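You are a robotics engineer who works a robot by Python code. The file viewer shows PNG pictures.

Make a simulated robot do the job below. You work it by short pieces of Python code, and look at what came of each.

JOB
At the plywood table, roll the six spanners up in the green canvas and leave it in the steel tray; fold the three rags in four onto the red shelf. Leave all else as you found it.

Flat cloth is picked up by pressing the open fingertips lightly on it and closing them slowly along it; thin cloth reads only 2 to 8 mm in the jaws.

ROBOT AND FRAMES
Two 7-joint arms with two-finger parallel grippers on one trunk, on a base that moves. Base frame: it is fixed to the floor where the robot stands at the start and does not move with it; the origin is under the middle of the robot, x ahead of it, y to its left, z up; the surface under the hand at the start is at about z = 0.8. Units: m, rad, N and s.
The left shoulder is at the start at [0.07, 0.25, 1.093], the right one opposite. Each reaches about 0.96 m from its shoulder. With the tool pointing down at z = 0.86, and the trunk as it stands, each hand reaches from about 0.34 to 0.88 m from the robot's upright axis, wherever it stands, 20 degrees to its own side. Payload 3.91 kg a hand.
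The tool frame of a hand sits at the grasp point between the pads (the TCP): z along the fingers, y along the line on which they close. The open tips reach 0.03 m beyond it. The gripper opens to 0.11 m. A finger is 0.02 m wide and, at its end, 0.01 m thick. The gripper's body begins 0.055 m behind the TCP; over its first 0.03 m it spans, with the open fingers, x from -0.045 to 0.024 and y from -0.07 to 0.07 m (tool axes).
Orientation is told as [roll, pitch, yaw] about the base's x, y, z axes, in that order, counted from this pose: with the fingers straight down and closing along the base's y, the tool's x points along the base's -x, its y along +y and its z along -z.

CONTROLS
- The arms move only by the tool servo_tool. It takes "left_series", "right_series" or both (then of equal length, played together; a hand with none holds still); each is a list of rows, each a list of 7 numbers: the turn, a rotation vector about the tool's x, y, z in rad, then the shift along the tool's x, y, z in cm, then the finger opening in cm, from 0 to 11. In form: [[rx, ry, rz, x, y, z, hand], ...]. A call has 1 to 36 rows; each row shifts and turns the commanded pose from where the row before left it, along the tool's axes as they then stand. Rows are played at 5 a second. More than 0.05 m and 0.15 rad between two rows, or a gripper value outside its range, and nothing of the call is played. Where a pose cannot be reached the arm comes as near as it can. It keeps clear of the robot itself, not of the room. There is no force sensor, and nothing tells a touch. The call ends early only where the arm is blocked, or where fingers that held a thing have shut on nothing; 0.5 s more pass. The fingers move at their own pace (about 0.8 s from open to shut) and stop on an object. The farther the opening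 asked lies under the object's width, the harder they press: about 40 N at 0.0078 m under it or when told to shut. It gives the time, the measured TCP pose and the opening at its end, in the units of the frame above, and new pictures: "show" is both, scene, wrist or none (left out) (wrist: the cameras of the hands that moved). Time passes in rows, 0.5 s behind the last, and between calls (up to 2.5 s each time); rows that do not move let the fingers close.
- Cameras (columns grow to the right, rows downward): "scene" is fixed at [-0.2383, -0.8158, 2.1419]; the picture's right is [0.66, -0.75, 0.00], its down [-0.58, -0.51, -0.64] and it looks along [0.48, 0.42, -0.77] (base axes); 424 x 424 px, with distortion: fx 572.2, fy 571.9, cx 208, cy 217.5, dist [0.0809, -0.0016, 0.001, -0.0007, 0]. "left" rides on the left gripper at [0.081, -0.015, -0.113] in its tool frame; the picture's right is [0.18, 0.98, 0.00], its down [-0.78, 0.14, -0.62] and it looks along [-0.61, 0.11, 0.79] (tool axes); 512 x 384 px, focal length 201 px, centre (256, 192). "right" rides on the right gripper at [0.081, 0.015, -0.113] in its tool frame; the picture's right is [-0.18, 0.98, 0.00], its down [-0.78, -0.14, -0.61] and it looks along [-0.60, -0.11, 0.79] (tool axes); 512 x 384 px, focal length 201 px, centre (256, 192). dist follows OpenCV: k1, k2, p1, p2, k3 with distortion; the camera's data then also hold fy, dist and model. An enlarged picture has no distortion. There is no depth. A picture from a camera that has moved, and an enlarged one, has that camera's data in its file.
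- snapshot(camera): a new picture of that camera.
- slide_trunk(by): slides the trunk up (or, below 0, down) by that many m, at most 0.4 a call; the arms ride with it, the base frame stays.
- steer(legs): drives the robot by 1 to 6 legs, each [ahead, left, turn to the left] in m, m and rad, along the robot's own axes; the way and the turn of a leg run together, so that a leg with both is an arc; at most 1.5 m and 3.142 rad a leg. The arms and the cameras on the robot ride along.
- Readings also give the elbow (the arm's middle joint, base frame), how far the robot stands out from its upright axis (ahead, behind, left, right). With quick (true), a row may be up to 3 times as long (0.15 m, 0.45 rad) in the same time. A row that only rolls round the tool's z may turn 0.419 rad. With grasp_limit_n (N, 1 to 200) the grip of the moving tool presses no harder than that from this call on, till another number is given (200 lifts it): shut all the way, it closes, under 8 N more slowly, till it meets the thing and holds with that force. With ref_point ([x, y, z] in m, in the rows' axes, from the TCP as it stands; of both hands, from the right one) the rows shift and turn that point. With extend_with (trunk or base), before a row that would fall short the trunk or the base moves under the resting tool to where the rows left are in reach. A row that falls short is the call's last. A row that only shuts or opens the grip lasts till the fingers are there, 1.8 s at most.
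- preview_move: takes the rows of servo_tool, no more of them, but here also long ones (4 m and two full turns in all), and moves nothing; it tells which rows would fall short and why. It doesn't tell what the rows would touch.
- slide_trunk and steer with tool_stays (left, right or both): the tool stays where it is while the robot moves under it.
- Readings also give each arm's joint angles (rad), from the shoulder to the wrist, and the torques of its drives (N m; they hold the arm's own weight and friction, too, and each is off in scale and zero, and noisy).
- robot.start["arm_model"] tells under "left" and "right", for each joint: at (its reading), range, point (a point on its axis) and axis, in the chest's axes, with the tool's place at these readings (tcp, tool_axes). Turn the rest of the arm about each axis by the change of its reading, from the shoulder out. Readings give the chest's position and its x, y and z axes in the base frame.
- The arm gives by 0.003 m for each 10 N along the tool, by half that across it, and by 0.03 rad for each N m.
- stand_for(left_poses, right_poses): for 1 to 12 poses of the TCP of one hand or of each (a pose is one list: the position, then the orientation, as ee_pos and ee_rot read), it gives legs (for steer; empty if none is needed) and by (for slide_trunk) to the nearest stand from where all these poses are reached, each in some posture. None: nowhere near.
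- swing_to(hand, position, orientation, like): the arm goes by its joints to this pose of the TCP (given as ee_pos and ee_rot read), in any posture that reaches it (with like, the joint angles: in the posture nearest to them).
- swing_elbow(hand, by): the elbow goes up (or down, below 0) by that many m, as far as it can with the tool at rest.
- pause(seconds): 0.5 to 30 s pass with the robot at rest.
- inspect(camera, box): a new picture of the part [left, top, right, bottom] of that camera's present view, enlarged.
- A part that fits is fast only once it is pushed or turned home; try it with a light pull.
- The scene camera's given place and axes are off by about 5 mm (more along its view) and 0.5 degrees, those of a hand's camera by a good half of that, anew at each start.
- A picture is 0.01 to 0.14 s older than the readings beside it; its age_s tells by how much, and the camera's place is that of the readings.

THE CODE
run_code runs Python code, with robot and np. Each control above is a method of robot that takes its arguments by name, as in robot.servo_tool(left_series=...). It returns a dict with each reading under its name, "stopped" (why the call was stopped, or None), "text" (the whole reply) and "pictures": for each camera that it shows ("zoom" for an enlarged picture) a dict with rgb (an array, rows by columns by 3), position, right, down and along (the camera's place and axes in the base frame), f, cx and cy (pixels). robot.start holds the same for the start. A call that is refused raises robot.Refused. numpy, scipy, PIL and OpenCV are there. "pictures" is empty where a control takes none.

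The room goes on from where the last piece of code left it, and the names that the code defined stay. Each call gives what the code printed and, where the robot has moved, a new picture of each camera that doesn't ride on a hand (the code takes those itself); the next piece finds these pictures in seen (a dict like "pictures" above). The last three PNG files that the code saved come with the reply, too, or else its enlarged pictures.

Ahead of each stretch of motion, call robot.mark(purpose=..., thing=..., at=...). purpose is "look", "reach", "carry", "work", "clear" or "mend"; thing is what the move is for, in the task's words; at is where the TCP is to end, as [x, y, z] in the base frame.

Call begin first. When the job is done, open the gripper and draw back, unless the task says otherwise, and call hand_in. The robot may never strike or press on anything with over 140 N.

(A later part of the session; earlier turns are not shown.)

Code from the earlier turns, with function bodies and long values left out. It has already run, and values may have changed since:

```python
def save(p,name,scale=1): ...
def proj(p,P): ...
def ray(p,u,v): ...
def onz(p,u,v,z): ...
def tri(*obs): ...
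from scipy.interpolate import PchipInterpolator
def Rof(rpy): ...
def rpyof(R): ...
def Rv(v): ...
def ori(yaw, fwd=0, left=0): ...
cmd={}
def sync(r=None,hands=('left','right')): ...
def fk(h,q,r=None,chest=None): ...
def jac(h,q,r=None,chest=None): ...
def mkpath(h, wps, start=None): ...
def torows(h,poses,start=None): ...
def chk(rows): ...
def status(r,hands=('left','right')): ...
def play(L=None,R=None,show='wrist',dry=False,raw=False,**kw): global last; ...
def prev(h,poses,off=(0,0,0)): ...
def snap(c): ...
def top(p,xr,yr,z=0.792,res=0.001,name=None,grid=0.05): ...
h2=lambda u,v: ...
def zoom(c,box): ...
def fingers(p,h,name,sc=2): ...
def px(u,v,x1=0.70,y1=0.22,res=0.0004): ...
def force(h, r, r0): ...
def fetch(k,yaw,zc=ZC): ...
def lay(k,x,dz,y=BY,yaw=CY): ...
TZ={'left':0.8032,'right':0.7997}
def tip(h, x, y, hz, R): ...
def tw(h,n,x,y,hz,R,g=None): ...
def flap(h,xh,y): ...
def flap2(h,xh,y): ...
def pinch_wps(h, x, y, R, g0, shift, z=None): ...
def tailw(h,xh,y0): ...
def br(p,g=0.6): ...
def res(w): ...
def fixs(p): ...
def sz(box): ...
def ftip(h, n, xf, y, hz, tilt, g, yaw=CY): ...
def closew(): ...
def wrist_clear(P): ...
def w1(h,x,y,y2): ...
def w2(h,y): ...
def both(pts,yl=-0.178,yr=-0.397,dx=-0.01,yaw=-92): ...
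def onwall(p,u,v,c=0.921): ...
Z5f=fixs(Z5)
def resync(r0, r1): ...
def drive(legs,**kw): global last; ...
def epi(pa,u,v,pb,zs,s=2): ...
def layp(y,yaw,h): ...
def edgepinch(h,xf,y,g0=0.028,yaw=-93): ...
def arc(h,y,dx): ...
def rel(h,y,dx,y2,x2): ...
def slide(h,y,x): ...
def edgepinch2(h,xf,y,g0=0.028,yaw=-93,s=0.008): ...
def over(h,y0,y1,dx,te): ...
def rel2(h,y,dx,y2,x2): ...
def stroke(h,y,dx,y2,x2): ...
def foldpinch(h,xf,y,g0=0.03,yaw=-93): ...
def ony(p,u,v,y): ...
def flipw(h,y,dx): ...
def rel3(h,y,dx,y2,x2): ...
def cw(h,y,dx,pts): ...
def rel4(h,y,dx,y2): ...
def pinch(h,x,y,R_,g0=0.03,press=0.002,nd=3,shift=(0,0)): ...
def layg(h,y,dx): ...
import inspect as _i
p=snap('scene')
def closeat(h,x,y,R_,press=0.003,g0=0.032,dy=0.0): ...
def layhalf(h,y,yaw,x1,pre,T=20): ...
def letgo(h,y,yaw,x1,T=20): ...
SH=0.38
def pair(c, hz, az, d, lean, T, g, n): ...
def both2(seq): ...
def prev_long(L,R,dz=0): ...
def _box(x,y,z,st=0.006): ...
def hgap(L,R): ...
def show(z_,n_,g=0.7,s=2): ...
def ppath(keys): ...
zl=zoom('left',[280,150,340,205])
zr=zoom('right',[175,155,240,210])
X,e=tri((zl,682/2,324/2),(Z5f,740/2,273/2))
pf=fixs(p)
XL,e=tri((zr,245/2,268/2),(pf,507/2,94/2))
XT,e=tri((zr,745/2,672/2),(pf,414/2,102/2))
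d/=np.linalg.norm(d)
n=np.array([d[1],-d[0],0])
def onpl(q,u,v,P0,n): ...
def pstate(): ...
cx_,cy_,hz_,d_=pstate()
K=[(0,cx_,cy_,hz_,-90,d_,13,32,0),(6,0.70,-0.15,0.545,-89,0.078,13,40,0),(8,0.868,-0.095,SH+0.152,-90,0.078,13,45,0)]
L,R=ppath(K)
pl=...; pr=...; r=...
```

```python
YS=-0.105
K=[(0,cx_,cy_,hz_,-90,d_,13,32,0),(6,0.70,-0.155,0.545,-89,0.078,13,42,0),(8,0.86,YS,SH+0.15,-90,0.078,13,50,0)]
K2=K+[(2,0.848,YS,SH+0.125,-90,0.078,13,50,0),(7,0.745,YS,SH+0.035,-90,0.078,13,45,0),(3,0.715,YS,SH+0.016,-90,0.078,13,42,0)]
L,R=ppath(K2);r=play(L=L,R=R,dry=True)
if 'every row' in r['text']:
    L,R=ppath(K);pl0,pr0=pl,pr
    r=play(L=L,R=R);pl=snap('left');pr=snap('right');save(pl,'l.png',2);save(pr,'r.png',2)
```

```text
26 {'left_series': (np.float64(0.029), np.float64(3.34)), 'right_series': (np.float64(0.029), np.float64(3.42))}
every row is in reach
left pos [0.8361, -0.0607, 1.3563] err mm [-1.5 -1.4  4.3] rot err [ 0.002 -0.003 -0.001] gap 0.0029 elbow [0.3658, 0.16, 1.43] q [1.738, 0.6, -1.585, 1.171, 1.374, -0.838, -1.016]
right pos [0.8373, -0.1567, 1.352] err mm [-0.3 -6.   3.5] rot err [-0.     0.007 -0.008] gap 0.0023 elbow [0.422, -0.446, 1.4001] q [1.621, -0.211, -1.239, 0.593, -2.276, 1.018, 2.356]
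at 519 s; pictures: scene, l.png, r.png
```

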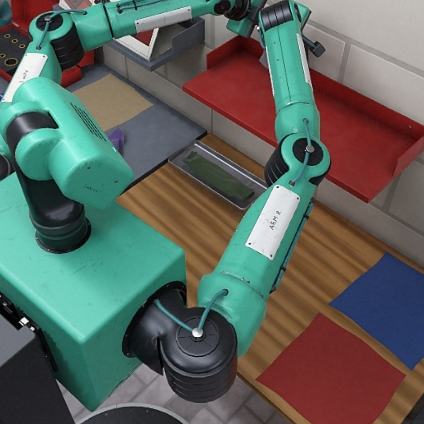

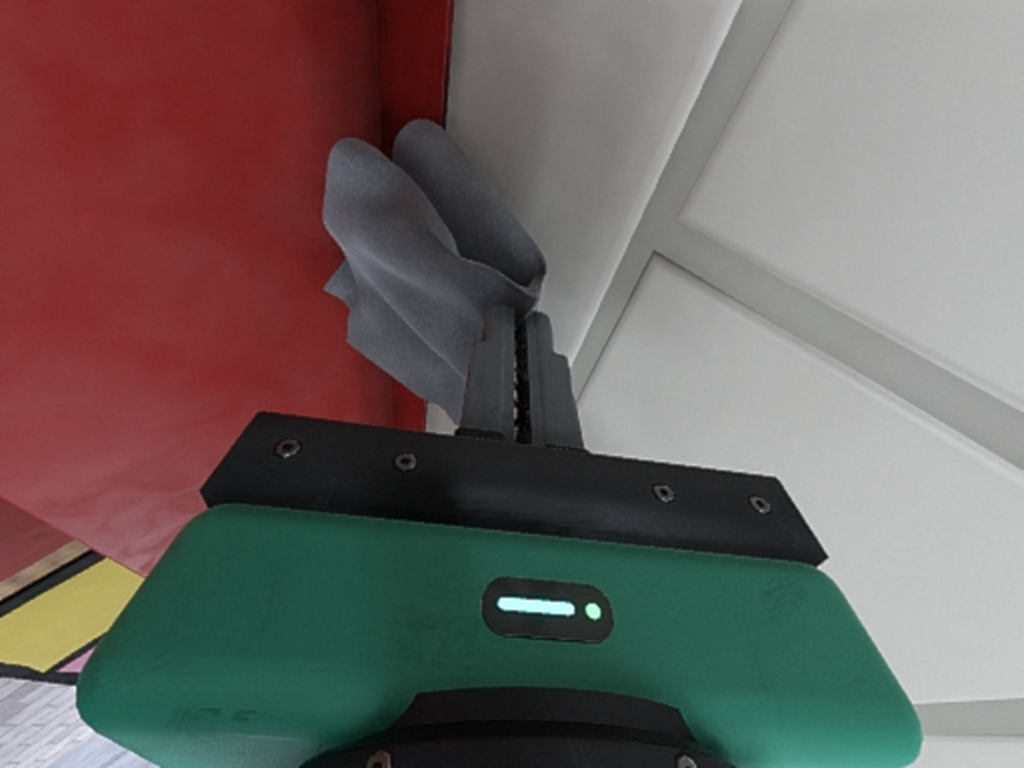

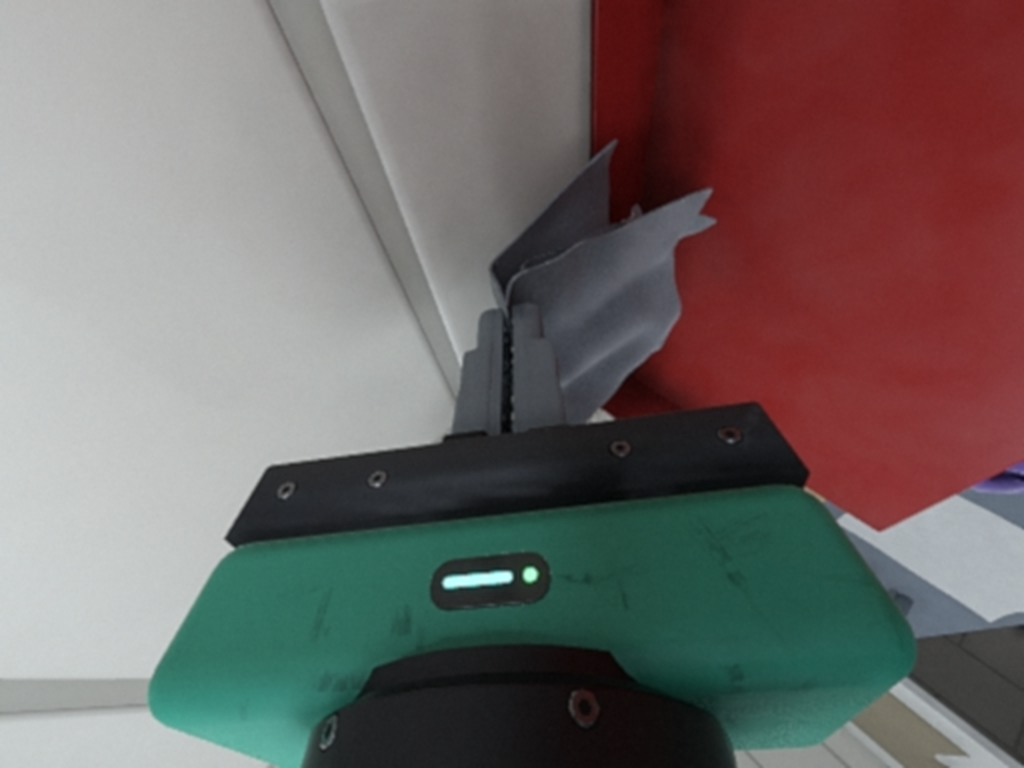

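```python
print(tri((pr,880/2,530/2),(pf,365/2,171/2)))
def plane(q,a,b):
    n=np.cross(ray(q,a[0]/2,a[1]/2),ray(q,b[0]/2,b[1]/2));return q['position'],n/np.linalg.norm(n)
for nm_,(P0,n_) in (('pl0',plane(pl0,(607,0),(548,205))),('pr0',plane(pr0,(437,0),(488,255))),('sc',plane(pf,(365,171),(738,398)))):
    print(nm_,[onpl(q,u/2,v/2,P0,n_).round(4) for q,u,v in((pr,880,530),(pr,1024,460),(pl,0,497),(pl,143,575))])
print('inner corner',tri((pl,324/2,290/2),(pr,717/2,221/2)),'outer',tri((pl,348/2,341/2),(pr,712/2,188/2)))
```

```text
(array([0.68831479, 0.08535197, 1.17491396]), [0.003066401229871352, 0.003066401229871558])
pl0 [array([0.6884, 0.0794, 1.1753]), array([ 0.681 , -0.0413,  1.1781]), array([ 0.6701, -0.1923,  1.1836]), array([ 0.6659, -0.3401,  1.1815])]
pr0 [array([0.688 , 0.0811, 1.1742]), array([ 0.6799, -0.0381,  1.1749]), array([ 0.6677, -0.199 ,  1.1774]), array([ 0.6619, -0.357 ,  1.1718])]
sc [array([0.6889, 0.077 , 1.1769]), array([ 0.681 , -0.0415,  1.1783]), array([ 0.6694, -0.1942,  1.1819]), array([ 0.6645, -0.3462,  1.1781])]
inner corner (array([ 0.84624166, -0.13158663,  1.20250922]), [0.0016262962540962928, 0.0016262962540961187]) outer (array([ 0.84382925, -0.15879011,  1.2228876 ]), [0.002589418028532653, 0.002589418028532629])
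at 519 s; pictures: none, as the robot has not moved
```

```python
SH=0.376
robot.mark(purpose='carry',thing='grey rag onto the red shelf',at=[0.695,-0.105,1.21])
K=[(0,0.86,YS,0.53,-90,0.078,13,50,0),(2,0.846,YS,SH+0.125,-90,0.078,13,50,0),(7,0.742,YS,SH+0.032,-90,0.078,13,44,0),(3,0.712,YS,SH+0.012,-90,0.078,13,40,0)]
L,R=ppath(K)
r=play(L=L,R=R,dry=True)
if 'every row' in r['text']:
    r=play(L=L,R=R);pl=snap('left');pr=snap('right');save(pl,'l.png',2);save(pr,'r.png',2)
```

```text
12 {'left_series': (np.float64(0.023), np.float64(2.18)), 'right_series': (np.float64(0.023), np.float64(2.18))}
every row is in reach
left pos [0.6921, -0.0596, 1.2178] err mm [-1.1 -0.3  4.2] rot err [-0.001 -0.006 -0.005] gap 0.0029 elbow [0.3029, 0.2408, 1.3861] q [1.623, 0.864, -1.672, 1.709, 1.173, -0.874, -0.66]
right pos [0.6932, -0.1559, 1.2142] err mm [-0.  -5.2  4.1] rot err [ 0.004  0.004 -0.008] gap 0.0023 elbow [0.4309, -0.5409, 1.307] q [1.393, 0.028, -1.351, 1.297, -2.381, 1.269, 2.782]
at 523 s; pictures: scene, l.png, r.png
```

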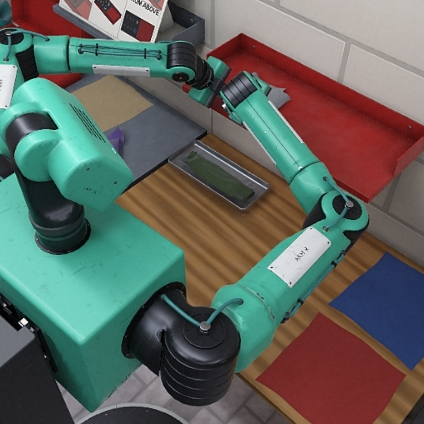

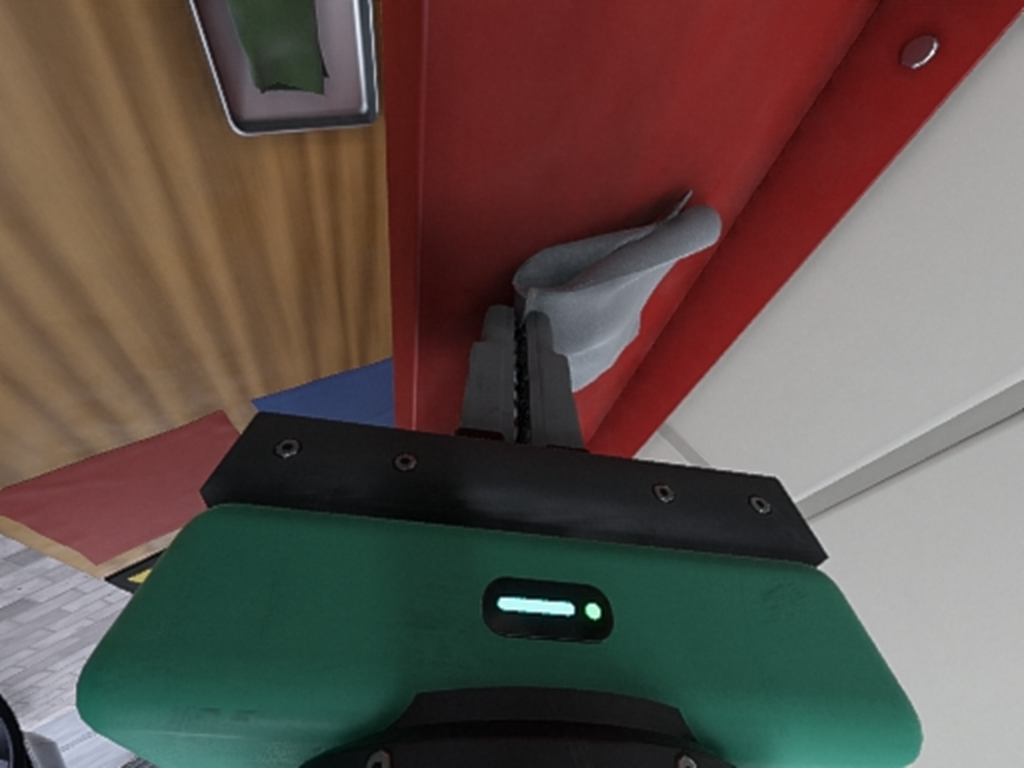

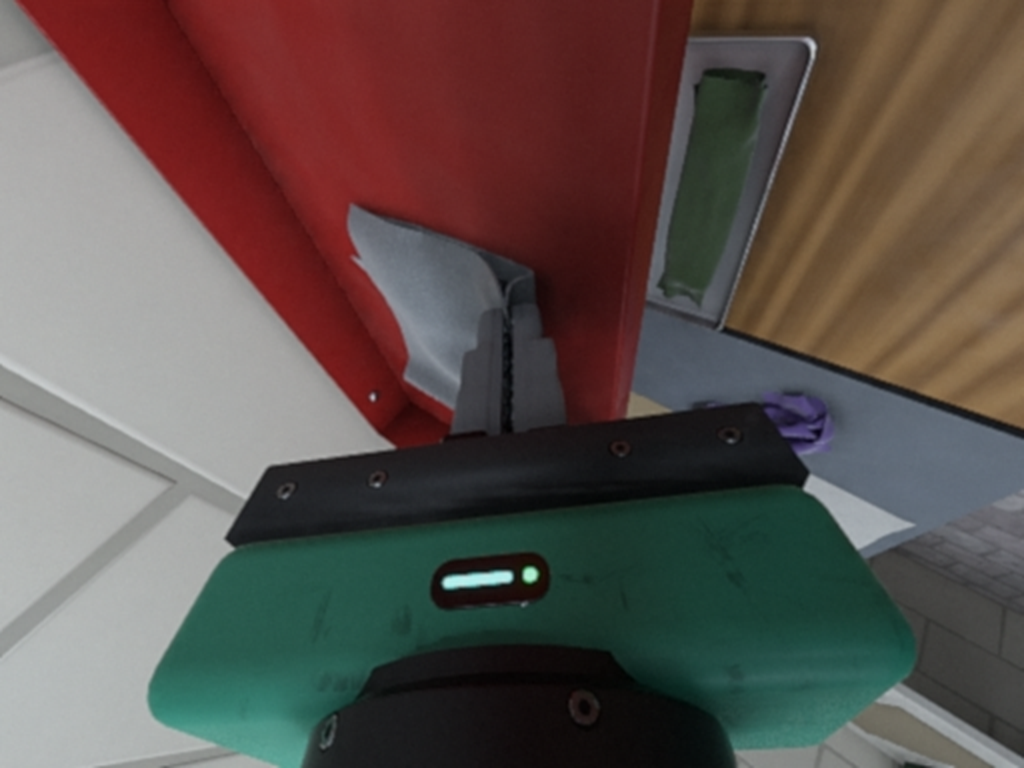

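```python
robot.mark(purpose='clear',thing='grey rag on the red shelf',at=[0.60,-0.17,1.28])
K=[(0,0.712,YS,SH+0.012,-90,0.078,13,40,0),(3,0.709,YS,SH+0.018,-90,0.079,13,40,0.02),(3,0.688,YS,SH+0.046,-89,0.085,13,36,0.028),(5,0.62,YS-0.06,SH+0.085,-88,0.18,6,26,0.032)]
L,R=ppath(K)
r=play(L=L,R=R,dry=True)
if 'every row' in r['text']:
    r=play(L=L,R=R);pl=snap('left');pr=snap('right');save(pl,'l.png',2);save(pr,'r.png',2);ps=sz([205,45,315,155]);save(ps,'z.png',2)
```

```text
11 {'left_series': (np.float64(0.053), np.float64(1.94)), 'right_series': (np.float64(0.051), np.float64(3.61))}
every row is in reach
left pos [0.6012, -0.0738, 1.2943] err mm [-2.5 -1.4  3.3] rot err [ 0.001 -0.007 -0.   ] gap 0.0311 elbow [0.2931, 0.2421, 1.4451] q [1.841, 0.866, -1.676, 1.876, 1.421, -1.29, -0.525]
right pos [0.6089, -0.2647, 1.2921] err mm [-1.3 -6.2  4.6] rot err [ 0.007  0.004 -0.009] gap 0.0309 elbow [0.4289, -0.6261, 1.346] q [1.484, 0.243, -1.223, 1.62, -2.054, 1.662, 2.796]
at 526 s; pictures: scene, l.png, r.png, z.png
```

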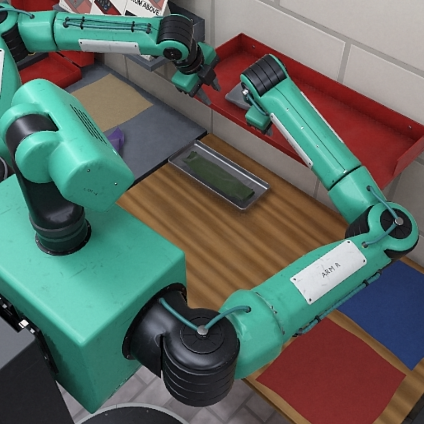

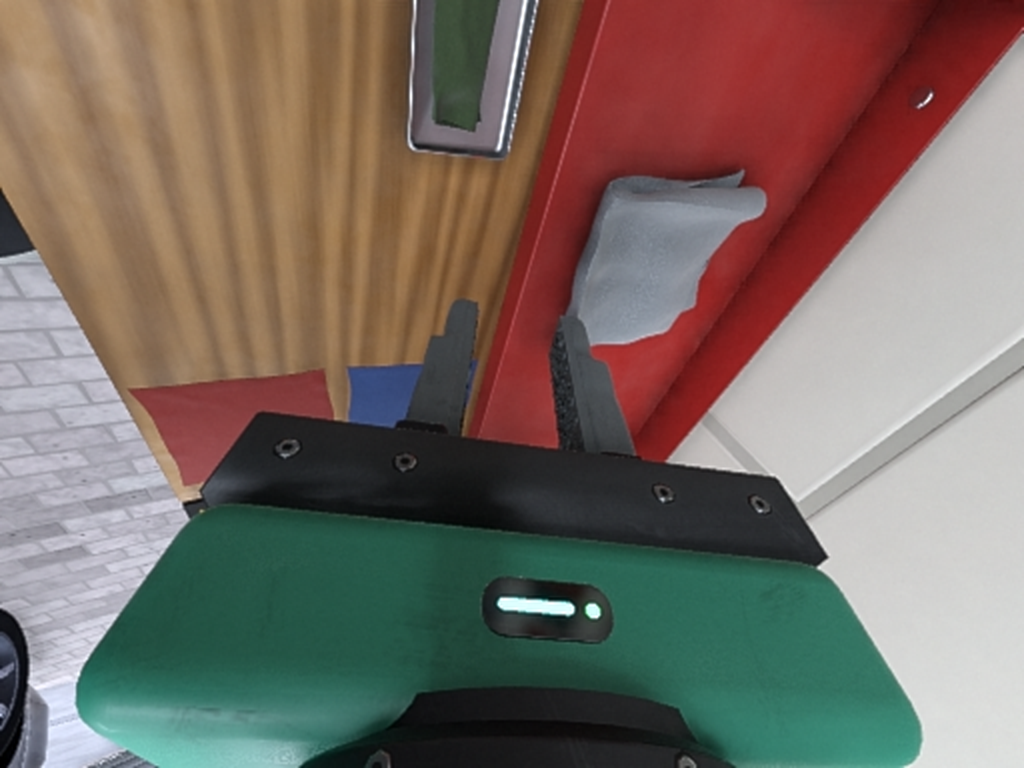

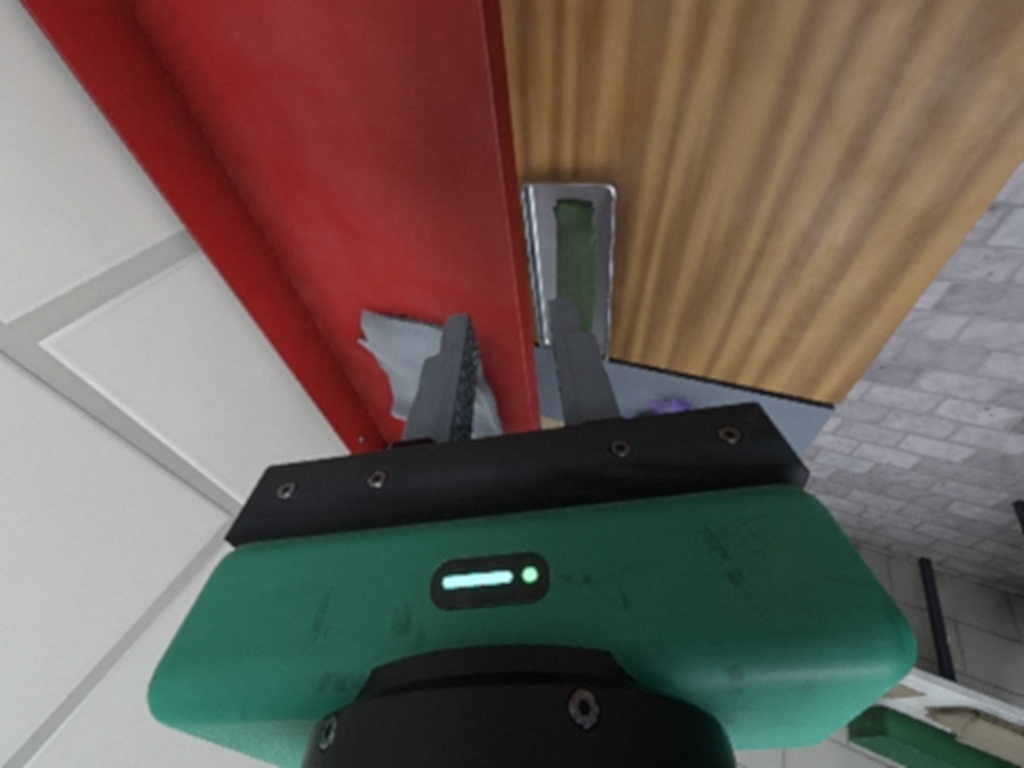

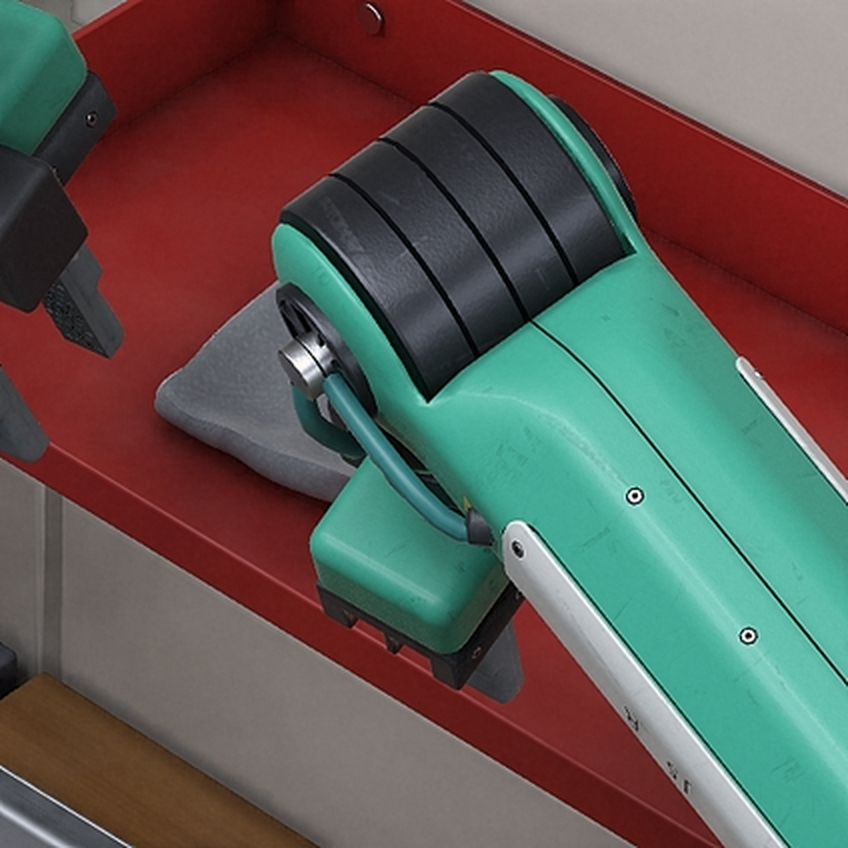

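```python
zl=zoom('left',[265,70,405,190]);zr=zoom('right',[165,140,265,225])
show(zl,'zl',0.8);show(zr,'zr',0.8)
top(zl,(0.66,0.92),(-0.24,0.02),z=1.186,res=0.0004,name='tl.png')
```

```text
at 526 s; pictures: zl.png, zr.png, tl.png
```

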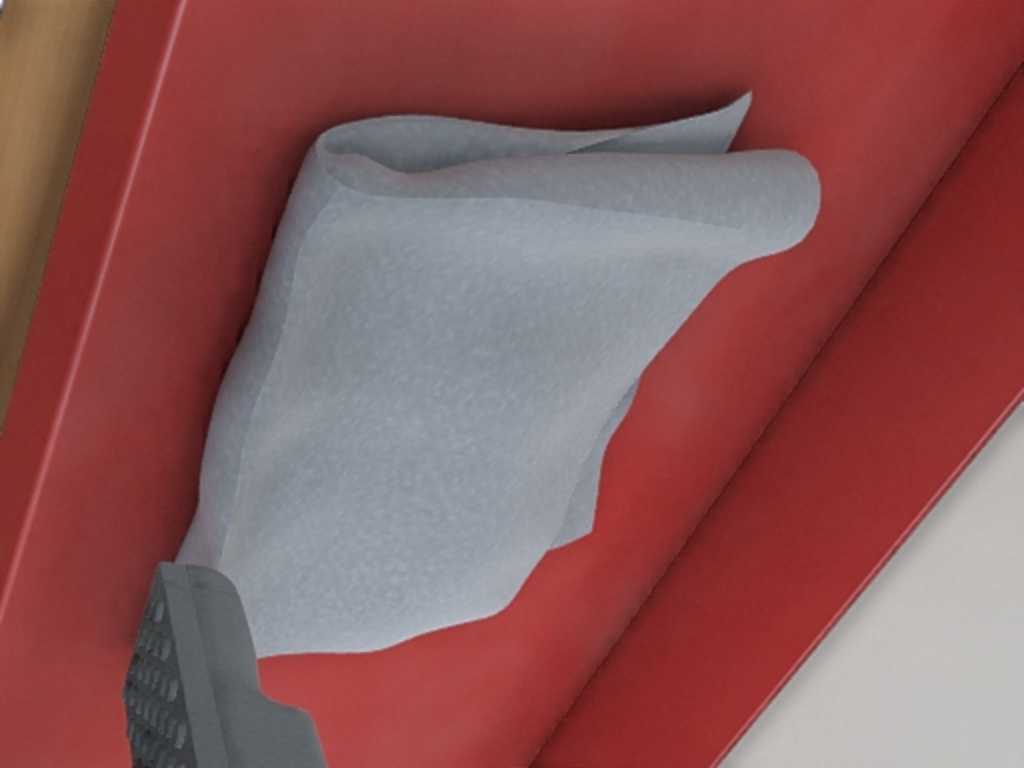

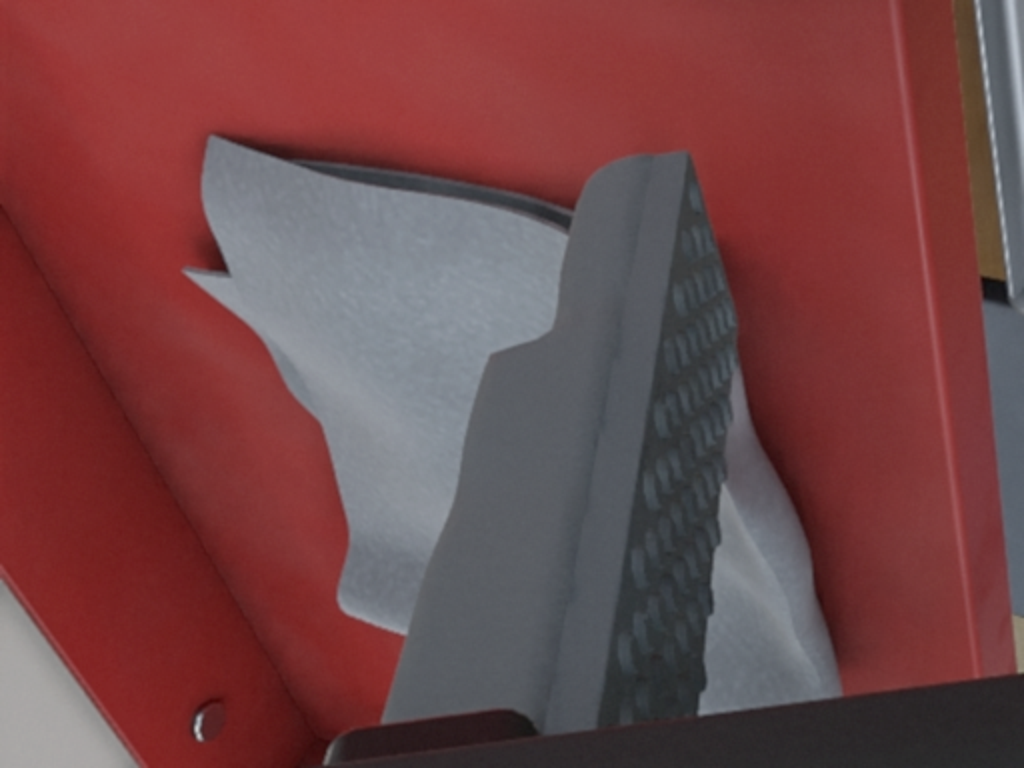

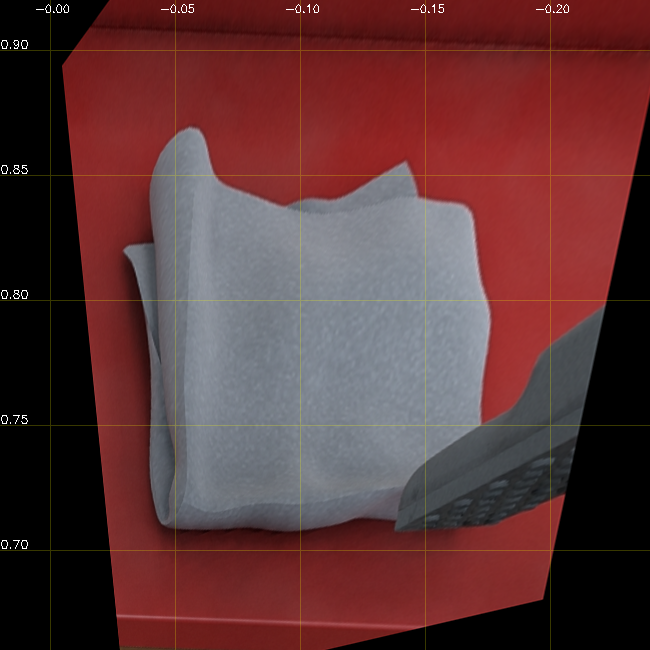

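```python
print('top corner',tri((zl,503/2,611/2),(zr,212/2,136/2)))
print('inner corner',tri((zl,593/2,531/2),(zr,184/2,269/2)))
for a in [(800,245),(818,200),(795,153),(735,265)]:
    for b in [(342,608),(350,545)]:
        X,e=tri((zl,a[0]/2,a[1]/2),(zr,b[0]/2,b[1]/2));print(a,b,X.round(3),np.round(e,4))
print('centre corner',tri((zl,322/2,142/2),(ps,157/2,405/2)))
```

```text
top corner (array([ 0.83532484, -0.16997659,  1.17692321]), [0.008792823191417044, 0.008792823191416776])
inner corner (array([ 0.84961899, -0.14028588,  1.18375497]), [0.00534399950632132, 0.0053439995063213385])
(800, 245) (342, 608) [ 0.834 -0.053  1.201] [0.005 0.005]
(800, 245) (350, 545) [ 0.844 -0.056  1.189] [0.0098 0.0098]
(818, 200) (342, 608) [ 0.841 -0.045  1.195] [0.0043 0.0043]
(818, 200) (350, 545) [ 0.851 -0.049  1.184] [0.0092 0.0092]
(795, 153) (342, 608) [ 0.844 -0.04   1.188] [0.0003 0.0003]
(795, 153) (350, 545) [ 0.855 -0.042  1.175] [0.0044 0.0044]
(735, 265) (342, 608) [ 0.826 -0.06   1.2  ] [0.0002 0.0002]
(735, 265) (350, 545) [ 0.835 -0.063  1.189] [0.0046 0.0046]
centre corner (array([ 0.71175018, -0.04553119,  1.18800554]), [0.0015758060051749808, 0.0015758060051748912])
at 526 s; pictures: none, as the robot has not moved
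```

```python
zs=sz([250,290,424,424]);top(zs,(0.25,0.62),(-0.82,-0.46),z=0.801,res=0.0006,name='ts.png')
zl=zoom('left',[55,170,195,260]);top(zl,(0.25,0.62),(-0.82,-0.46),z=0.801,res=0.0006,name='tl.png')
print('tyre',onz(pl,12,340,0.1).round(2),onz(pl,5,310,0.2).round(2))
def pair(c,hz,az,d,lean,T,g,n):
    out={};ll=lean if np.ndim(lean) else (lean,lean)
    for h,s,yw,ln in(('left',-1,0,ll[0]),('right',1,-180,ll[1])):
        Rl=Rv([np.radians(T),0,0])@ori(yw,-s*ln)
        Rz=Rv([0,0,np.radians(az)]);R_=Rz@Rl
        q=np.array([c[0],c[1],0])+Rz@np.array([s*d/2,0,0])
        out[h]=tw(h,n,q[0],q[1],hz,R_,g)
    return out
def ppath(keys):
    # keys: (n, cx, cy, hz, az, d, lean or (leanL,leanR), T, g); first key is the start
    T_=np.cumsum([0]+[k[0] for k in keys[1:]])
    V=np.array([list(k[1:6])+(list(k[6]) if np.ndim(k[6]) else [k[6],k[6]])+list(k[7:]) for k in keys],float);t=np.arange(1,T_[-1]+1)
    P=PchipInterpolator(T_,V)(t)
    for j in (3,7,8): P[:,j]=np.interp(t,T_,V[:,j])
    return both2([pair((v[0],v[1]),v[2],v[3],v[4],(v[5],v[6]),v[7],float(v[8]),1) for v in P])
def prevK(keys,dx=0,dy=0,dz=0):
    seq=[pair((k[0]-dx,k[1]-dy),k[2]-dz,k[3],k[4],k[5],k[6],0.0,1) for k in keys]
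    return prev_long(*both2(seq))
for dy in (-0.15,-0.2):
  print(dy)
  prevK([(0.5,-0.45,0.3,-88,0.2,3,10),(0.42,-0.636,0.05,-90,0.218,0,0),(0.42,-0.636,0,-90,0.218,0,0),(0.41,-0.62,0.14,-90,0.218,0,0),(0.37,-0.47,0.14,-90,0.218,0,-5),(0.52,-0.47,0.01,-90,0.218,0,-20),(0.53,-0.47,0.06,-70,0.2,0,-10),
   (0.46,-0.47,0.05,0,0.08,(6,20),0),(0.46,-0.47,0.0,0,0.08,(6,20),0),(0.46,-0.47,0.14,0,0.08,(6,20),0),(0.48,-0.44,0.3,-45,0.08,(6,20),15),(0.53,-0.38,0.52,-90,0.08,(6,20),32),(0.86,-0.26,0.53,-90,0.08,(6,20),50),(0.71,-0.26,0.39,-90,0.08,(6,20),40)],dy=dy)
```

```text
tyre [-1.03 -3.04  0.1 ] [-0.69 -2.19  0.2 ]
-0.15
every row is in reach
-0.2
every row is in reach
at 526 s; pictures: scene, ts.png, tl.png
```

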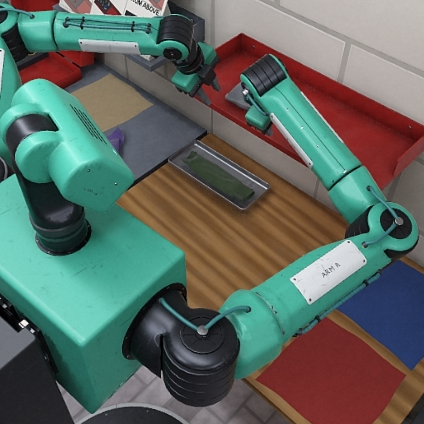

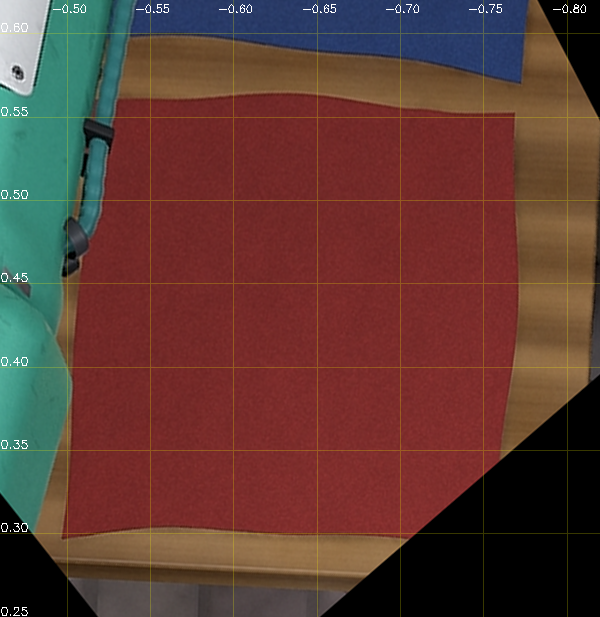

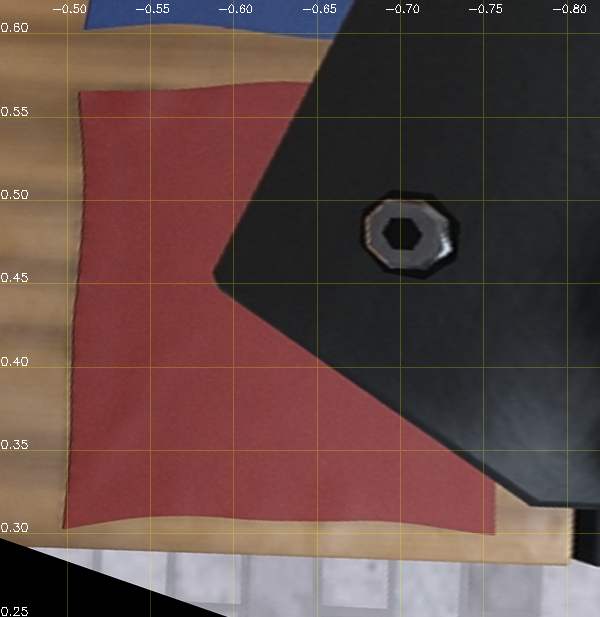

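```python
for dx,dy,dz in ((0,-0.17,0),(0.02,-0.19,0),(0,-0.17,-0.15)):
  print(dx,dy,dz)
  prevK([(0.5,-0.45,0.3,-88,0.2,3,10),(0.55,-0.55,0.2,-50,0.22,(10,-10),0),(0.715,-0.657,0.05,-6,0.22,(20,-30),0),(0.715,-0.657,0,-6,0.22,(20,-30),0),(0.70,-0.657,0.14,-6,0.22,(20,-30),0),(0.47,-0.62,0.14,0,0.22,(20,-30),0),(0.47,-0.46,0.01,0,0.22,(20,-30),-20),
   (0.47,-0.5,0.07,-45,0.16,(10,0),0),(0.47,-0.53,0.05,-90,0.08,(13,13),0),(0.47,-0.53,0.0,-90,0.08,(13,13),0),(0.47,-0.5,0.2,-90,0.08,(13,13),15)],dx=dx,dy=dy,dz=dz)
```

```text
0 -0.17 0
right hand would fall short: row 4 (row 4: joint 4 at its end (1 is at the shoulder); short by 0.008 m and 0.0 rad; another posture of the arm reaches the last pose; with extend_with the robot looks for a place from which the rows are in reach)
0.02 -0.19 0
every row is in reach
0 -0.17 -0.15
every row is in reach
at 526 s; pictures: scene
```

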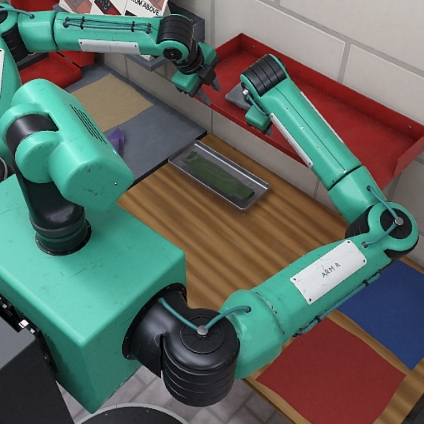

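```python
robot.mark(purpose='reach',thing='red rag',at=[0.43,-0.636,0.83])
r=drive([[0.018,-0.19,-0.014]])
pl=snap('left');pr=snap('right');save(pl,'l.png',2);save(pr,'r.png',2);ps=sz([205,55,305,155]);save(ps,'z.png',2)
```

```text
[-0.0137, -0.4889, 0.001] [-0.011, -0.4917, 1.3733]
left pos [0.6242, -0.2712, 1.2939] err mm [-2.5 -1.4  3.3] rot err [-0.    -0.006 -0.002] gap 0.0311 elbow [0.32, 0.0488, 1.4451] q [1.841, 0.866, -1.674, 1.874, 1.421, -1.288, -0.527]
right pos [0.6287, -0.4615, 1.2919] err mm [-1.3 -6.2  4.6] rot err [ 0.006  0.006 -0.012] gap 0.0309 elbow [0.444, -0.8212, 1.3461] q [1.484, 0.241, -1.223, 1.62, -2.054, 1.665, 2.798]
at 528 s; pictures: scene, l.png, r.png, z.png
```

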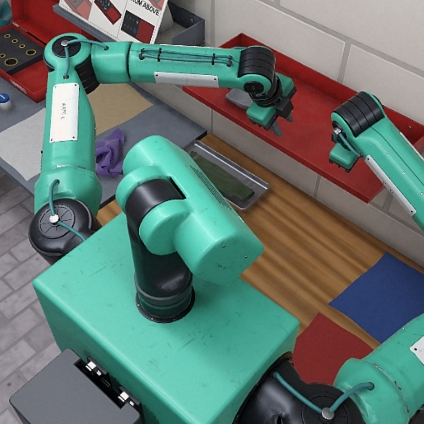

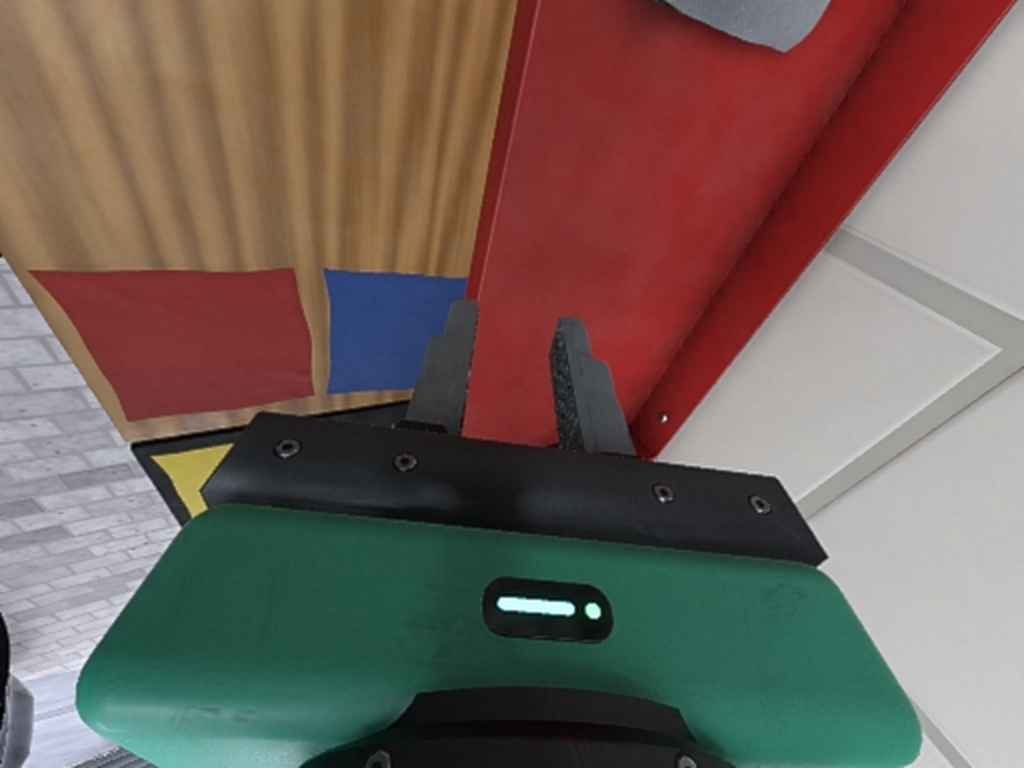

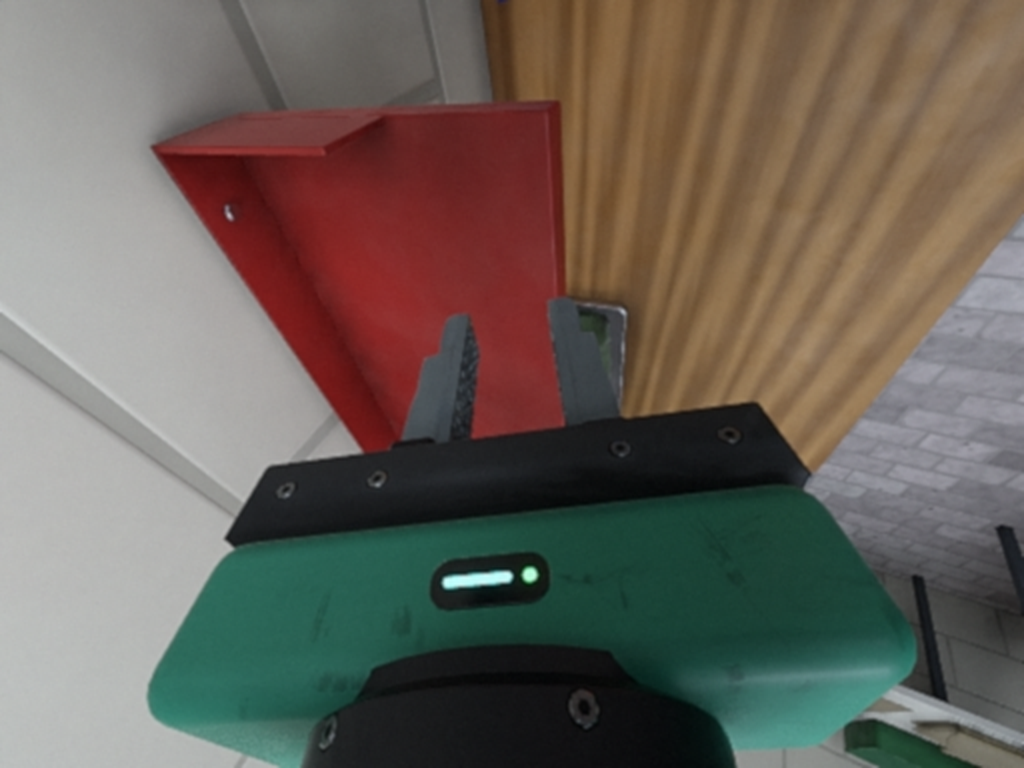

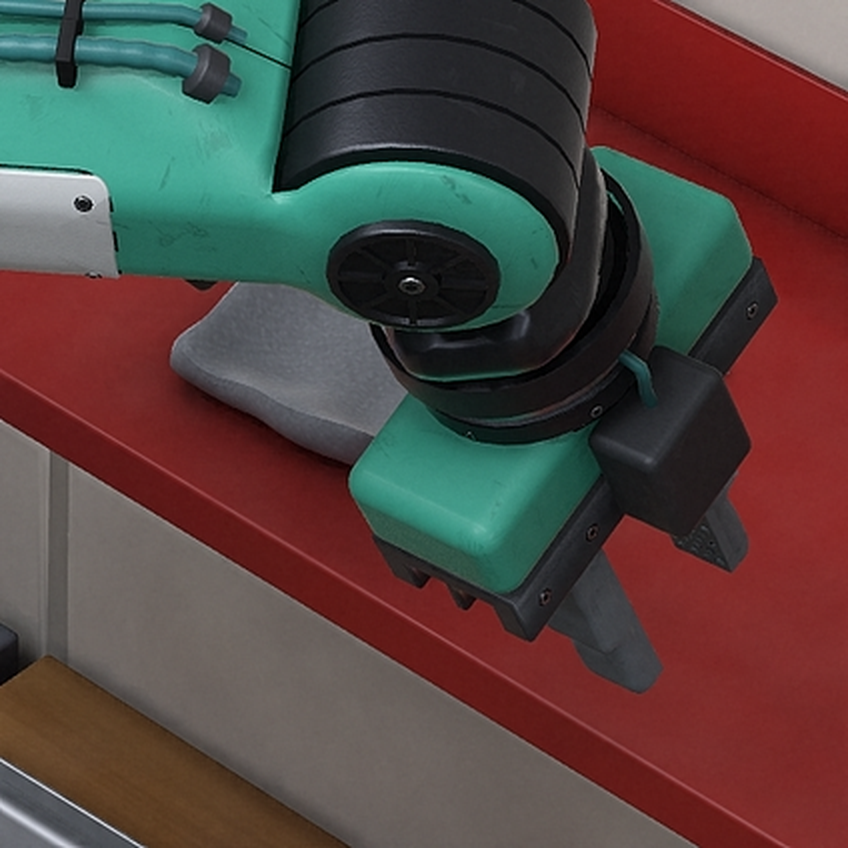

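```python
RL=ori(-92);RR=ori(-272)
L=[tw('left',7,0.53,-0.37,0.33,ori(-90,14),0.032),tw('left',11,0.428,-0.527,0.045,RL,0.032)]
R=[tw('right',7,0.53,-0.58,0.33,ori(-269,14),0.032),tw('right',11,0.421,-0.746,0.045,RR,0.032)]
print(wrist_clear(mkpath('left',L)),wrist_clear(mkpath('right',R)),min(hgap(L,R)))
r=play(L=L,R=R,dry=True)
if 'every row' in r['text']:
    r=play(L=L,R=R);pl=snap('left');pr=snap('right')
    top(pl,(0.25,0.62),(-0.82,-0.46),z=0.803,res=0.0006,name='tl.png');top(pr,(0.25,0.62),(-0.82,-0.46),z=0.800,res=0.0006,name='tr.png')
```

```text
0.097 0.096 0.099
18 {'left_series': (np.float64(0.033), np.float64(3.36)), 'right_series': (np.float64(0.034), np.float64(3.35))}
every row is in reach
left pos [0.4271, -0.5287, 0.8802] err mm [-0.9 -1.7  2. ] rot err [ 0.005 -0.007 -0.002] gap 0.0311 elbow [0.4231, -0.1909, 1.2262] q [1.213, 0.176, -1.97, 1.641, 1.14, -1.168, 0.026]
right pos [0.4149, -0.747, 0.8782] err mm [-6.1 -1.   3.5] rot err [ 0.009  0.004 -0.012] gap 0.0309 elbow [0.237, -1.0491, 1.1941] q [0.798, 0.923, -1.477, 1.937, -2.206, 1.255, 2.707]
at 532 s; pictures: scene, tl.png, tr.png
```

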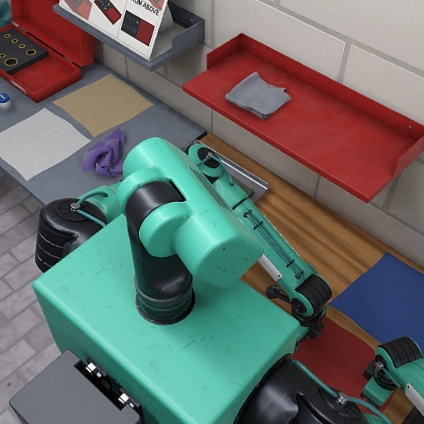

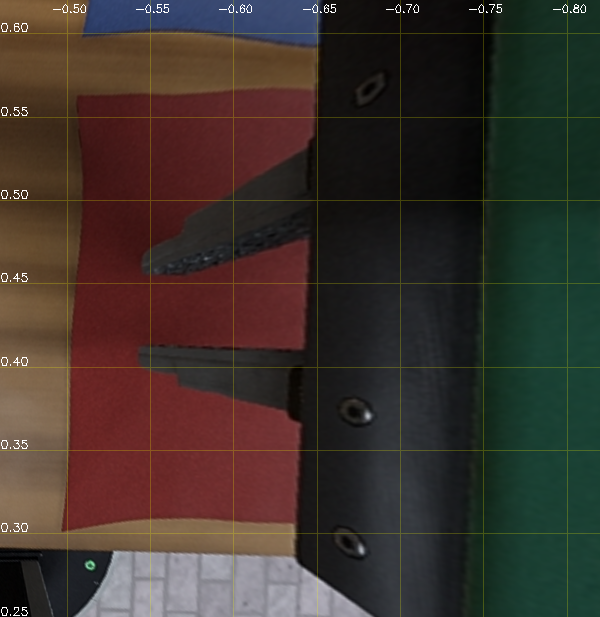

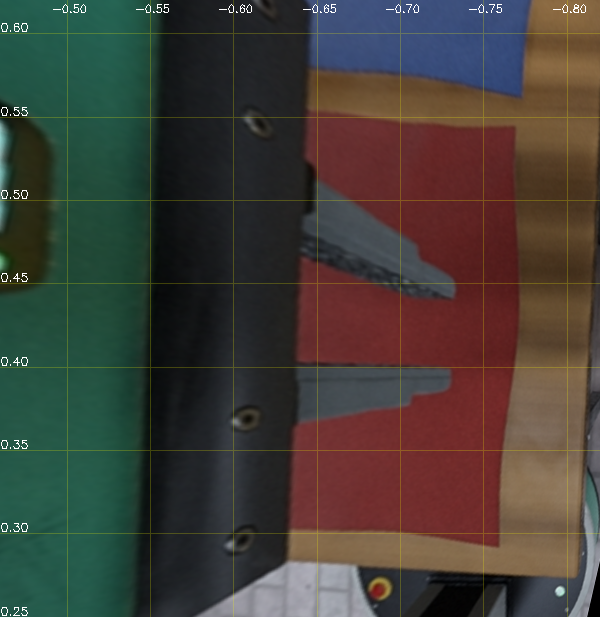

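```python
sync()
L=[tw('left',3,0.4295,-0.525,0.007,RL,0.032),tw('left',2,0.4295,-0.525,-0.0015,RL,0.032)]
R=[tw('right',3,0.415,-0.748,0.007,RR,0.032),tw('right',2,0.415,-0.748,-0.0015,RR,0.032)]
r=play(L=L,R=R);pl=snap('left');pr=snap('right')
top(pl,(0.25,0.62),(-0.82,-0.46),z=0.804,res=0.0006,name='tl.png');top(pr,(0.25,0.62),(-0.82,-0.46),z=0.801,res=0.0006,name='tr.png')
```

```text
left pos [0.4297, -0.5249, 0.8332] err mm [0.2 0.1 1.5] rot err [-0.    -0.002 -0.002] gap 0.0311 elbow [0.411, -0.1971, 1.199] q [1.138, 0.161, -1.993, 1.531, 1.105, -1.103, -0.024]
right pos [0.415, -0.7484, 0.8297] err mm [ 0.  -0.4  1.5] rot err [ 0.002 -0.002 -0.004] gap 0.0309 elbow [0.238, -1.0358, 1.176] q [0.752, 0.874, -1.513, 1.826, -2.26, 1.173, 2.686]
at 534 s; pictures: scene, tl.png, tr.png
```

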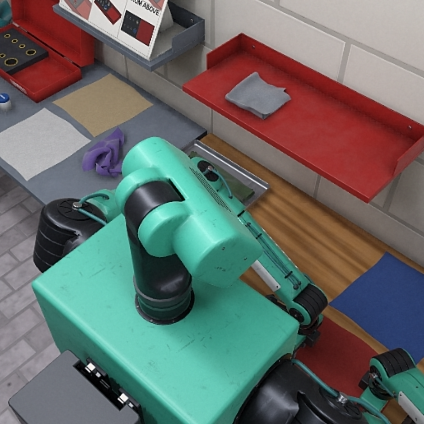

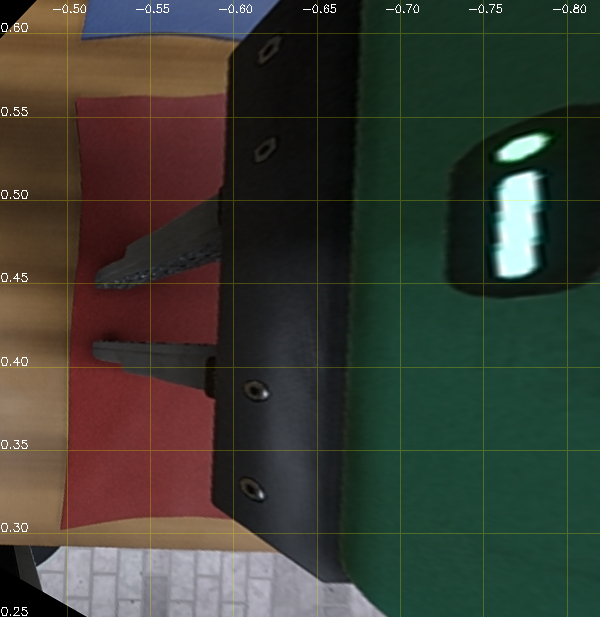

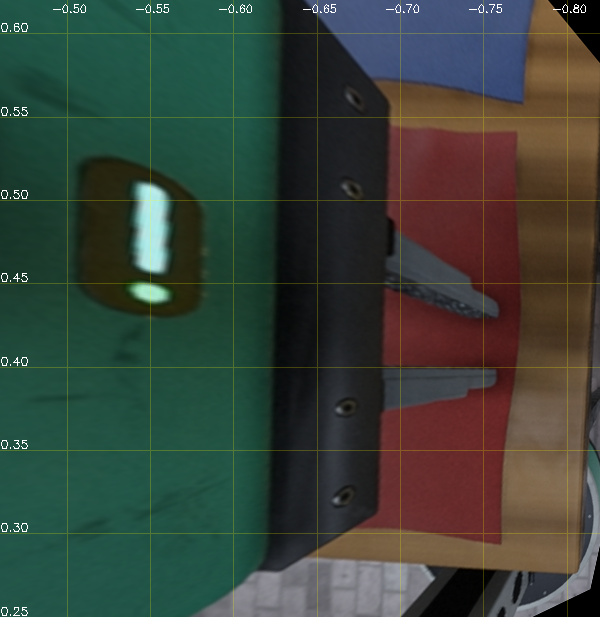

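```python
robot.mark(purpose='work',thing='red rag, first fold',at=[0.41,-0.62,0.975])
L=closeat('left',0.4295,-0.525,RL,press=0.002,dy=-0.0006)+[tw('left',2,0.429,-0.526,0.02,RL),tw('left',6,0.412,-0.505,0.148,RL)]
R=closeat('right',0.415,-0.748,RR,press=0.002,dy=0.0006)+[tw('right',2,0.415,-0.747,0.02,RR),tw('right',6,0.399,-0.726,0.148,RR)]
r=play(L=L,R=R,dry=True)
if 'every row' in r['text']:
    r=play(L=L,R=R)
    show(zoom('left',[196,70,326,190]),'l');show(zoom('right',[196,70,326,190]),'r')
```

```text
15 {'left_series': (np.float64(0.0), np.float64(2.87)), 'right_series': (np.float64(0.0), np.float64(2.87))}
every row is in reach
left pos [0.4121, -0.5047, 0.9812] err mm [ 0.1  0.3 -0. ] rot err [-0.007 -0.003 -0.003] gap 0.0019 elbow [0.4329, -0.1498, 1.285] q [1.358, 0.283, -1.897, 1.894, 1.232, -1.272, 0.091]
right pos [0.3991, -0.7254, 0.9787] err mm [0.1 0.6 1. ] rot err [ 0.     0.    -0.002] gap 0.0021 elbow [0.2461, -1.0587, 1.2259] q [0.909, 0.962, -1.421, 2.159, -2.107, 1.449, 2.808]
at 539 s; pictures: scene, l.png, r.png
```

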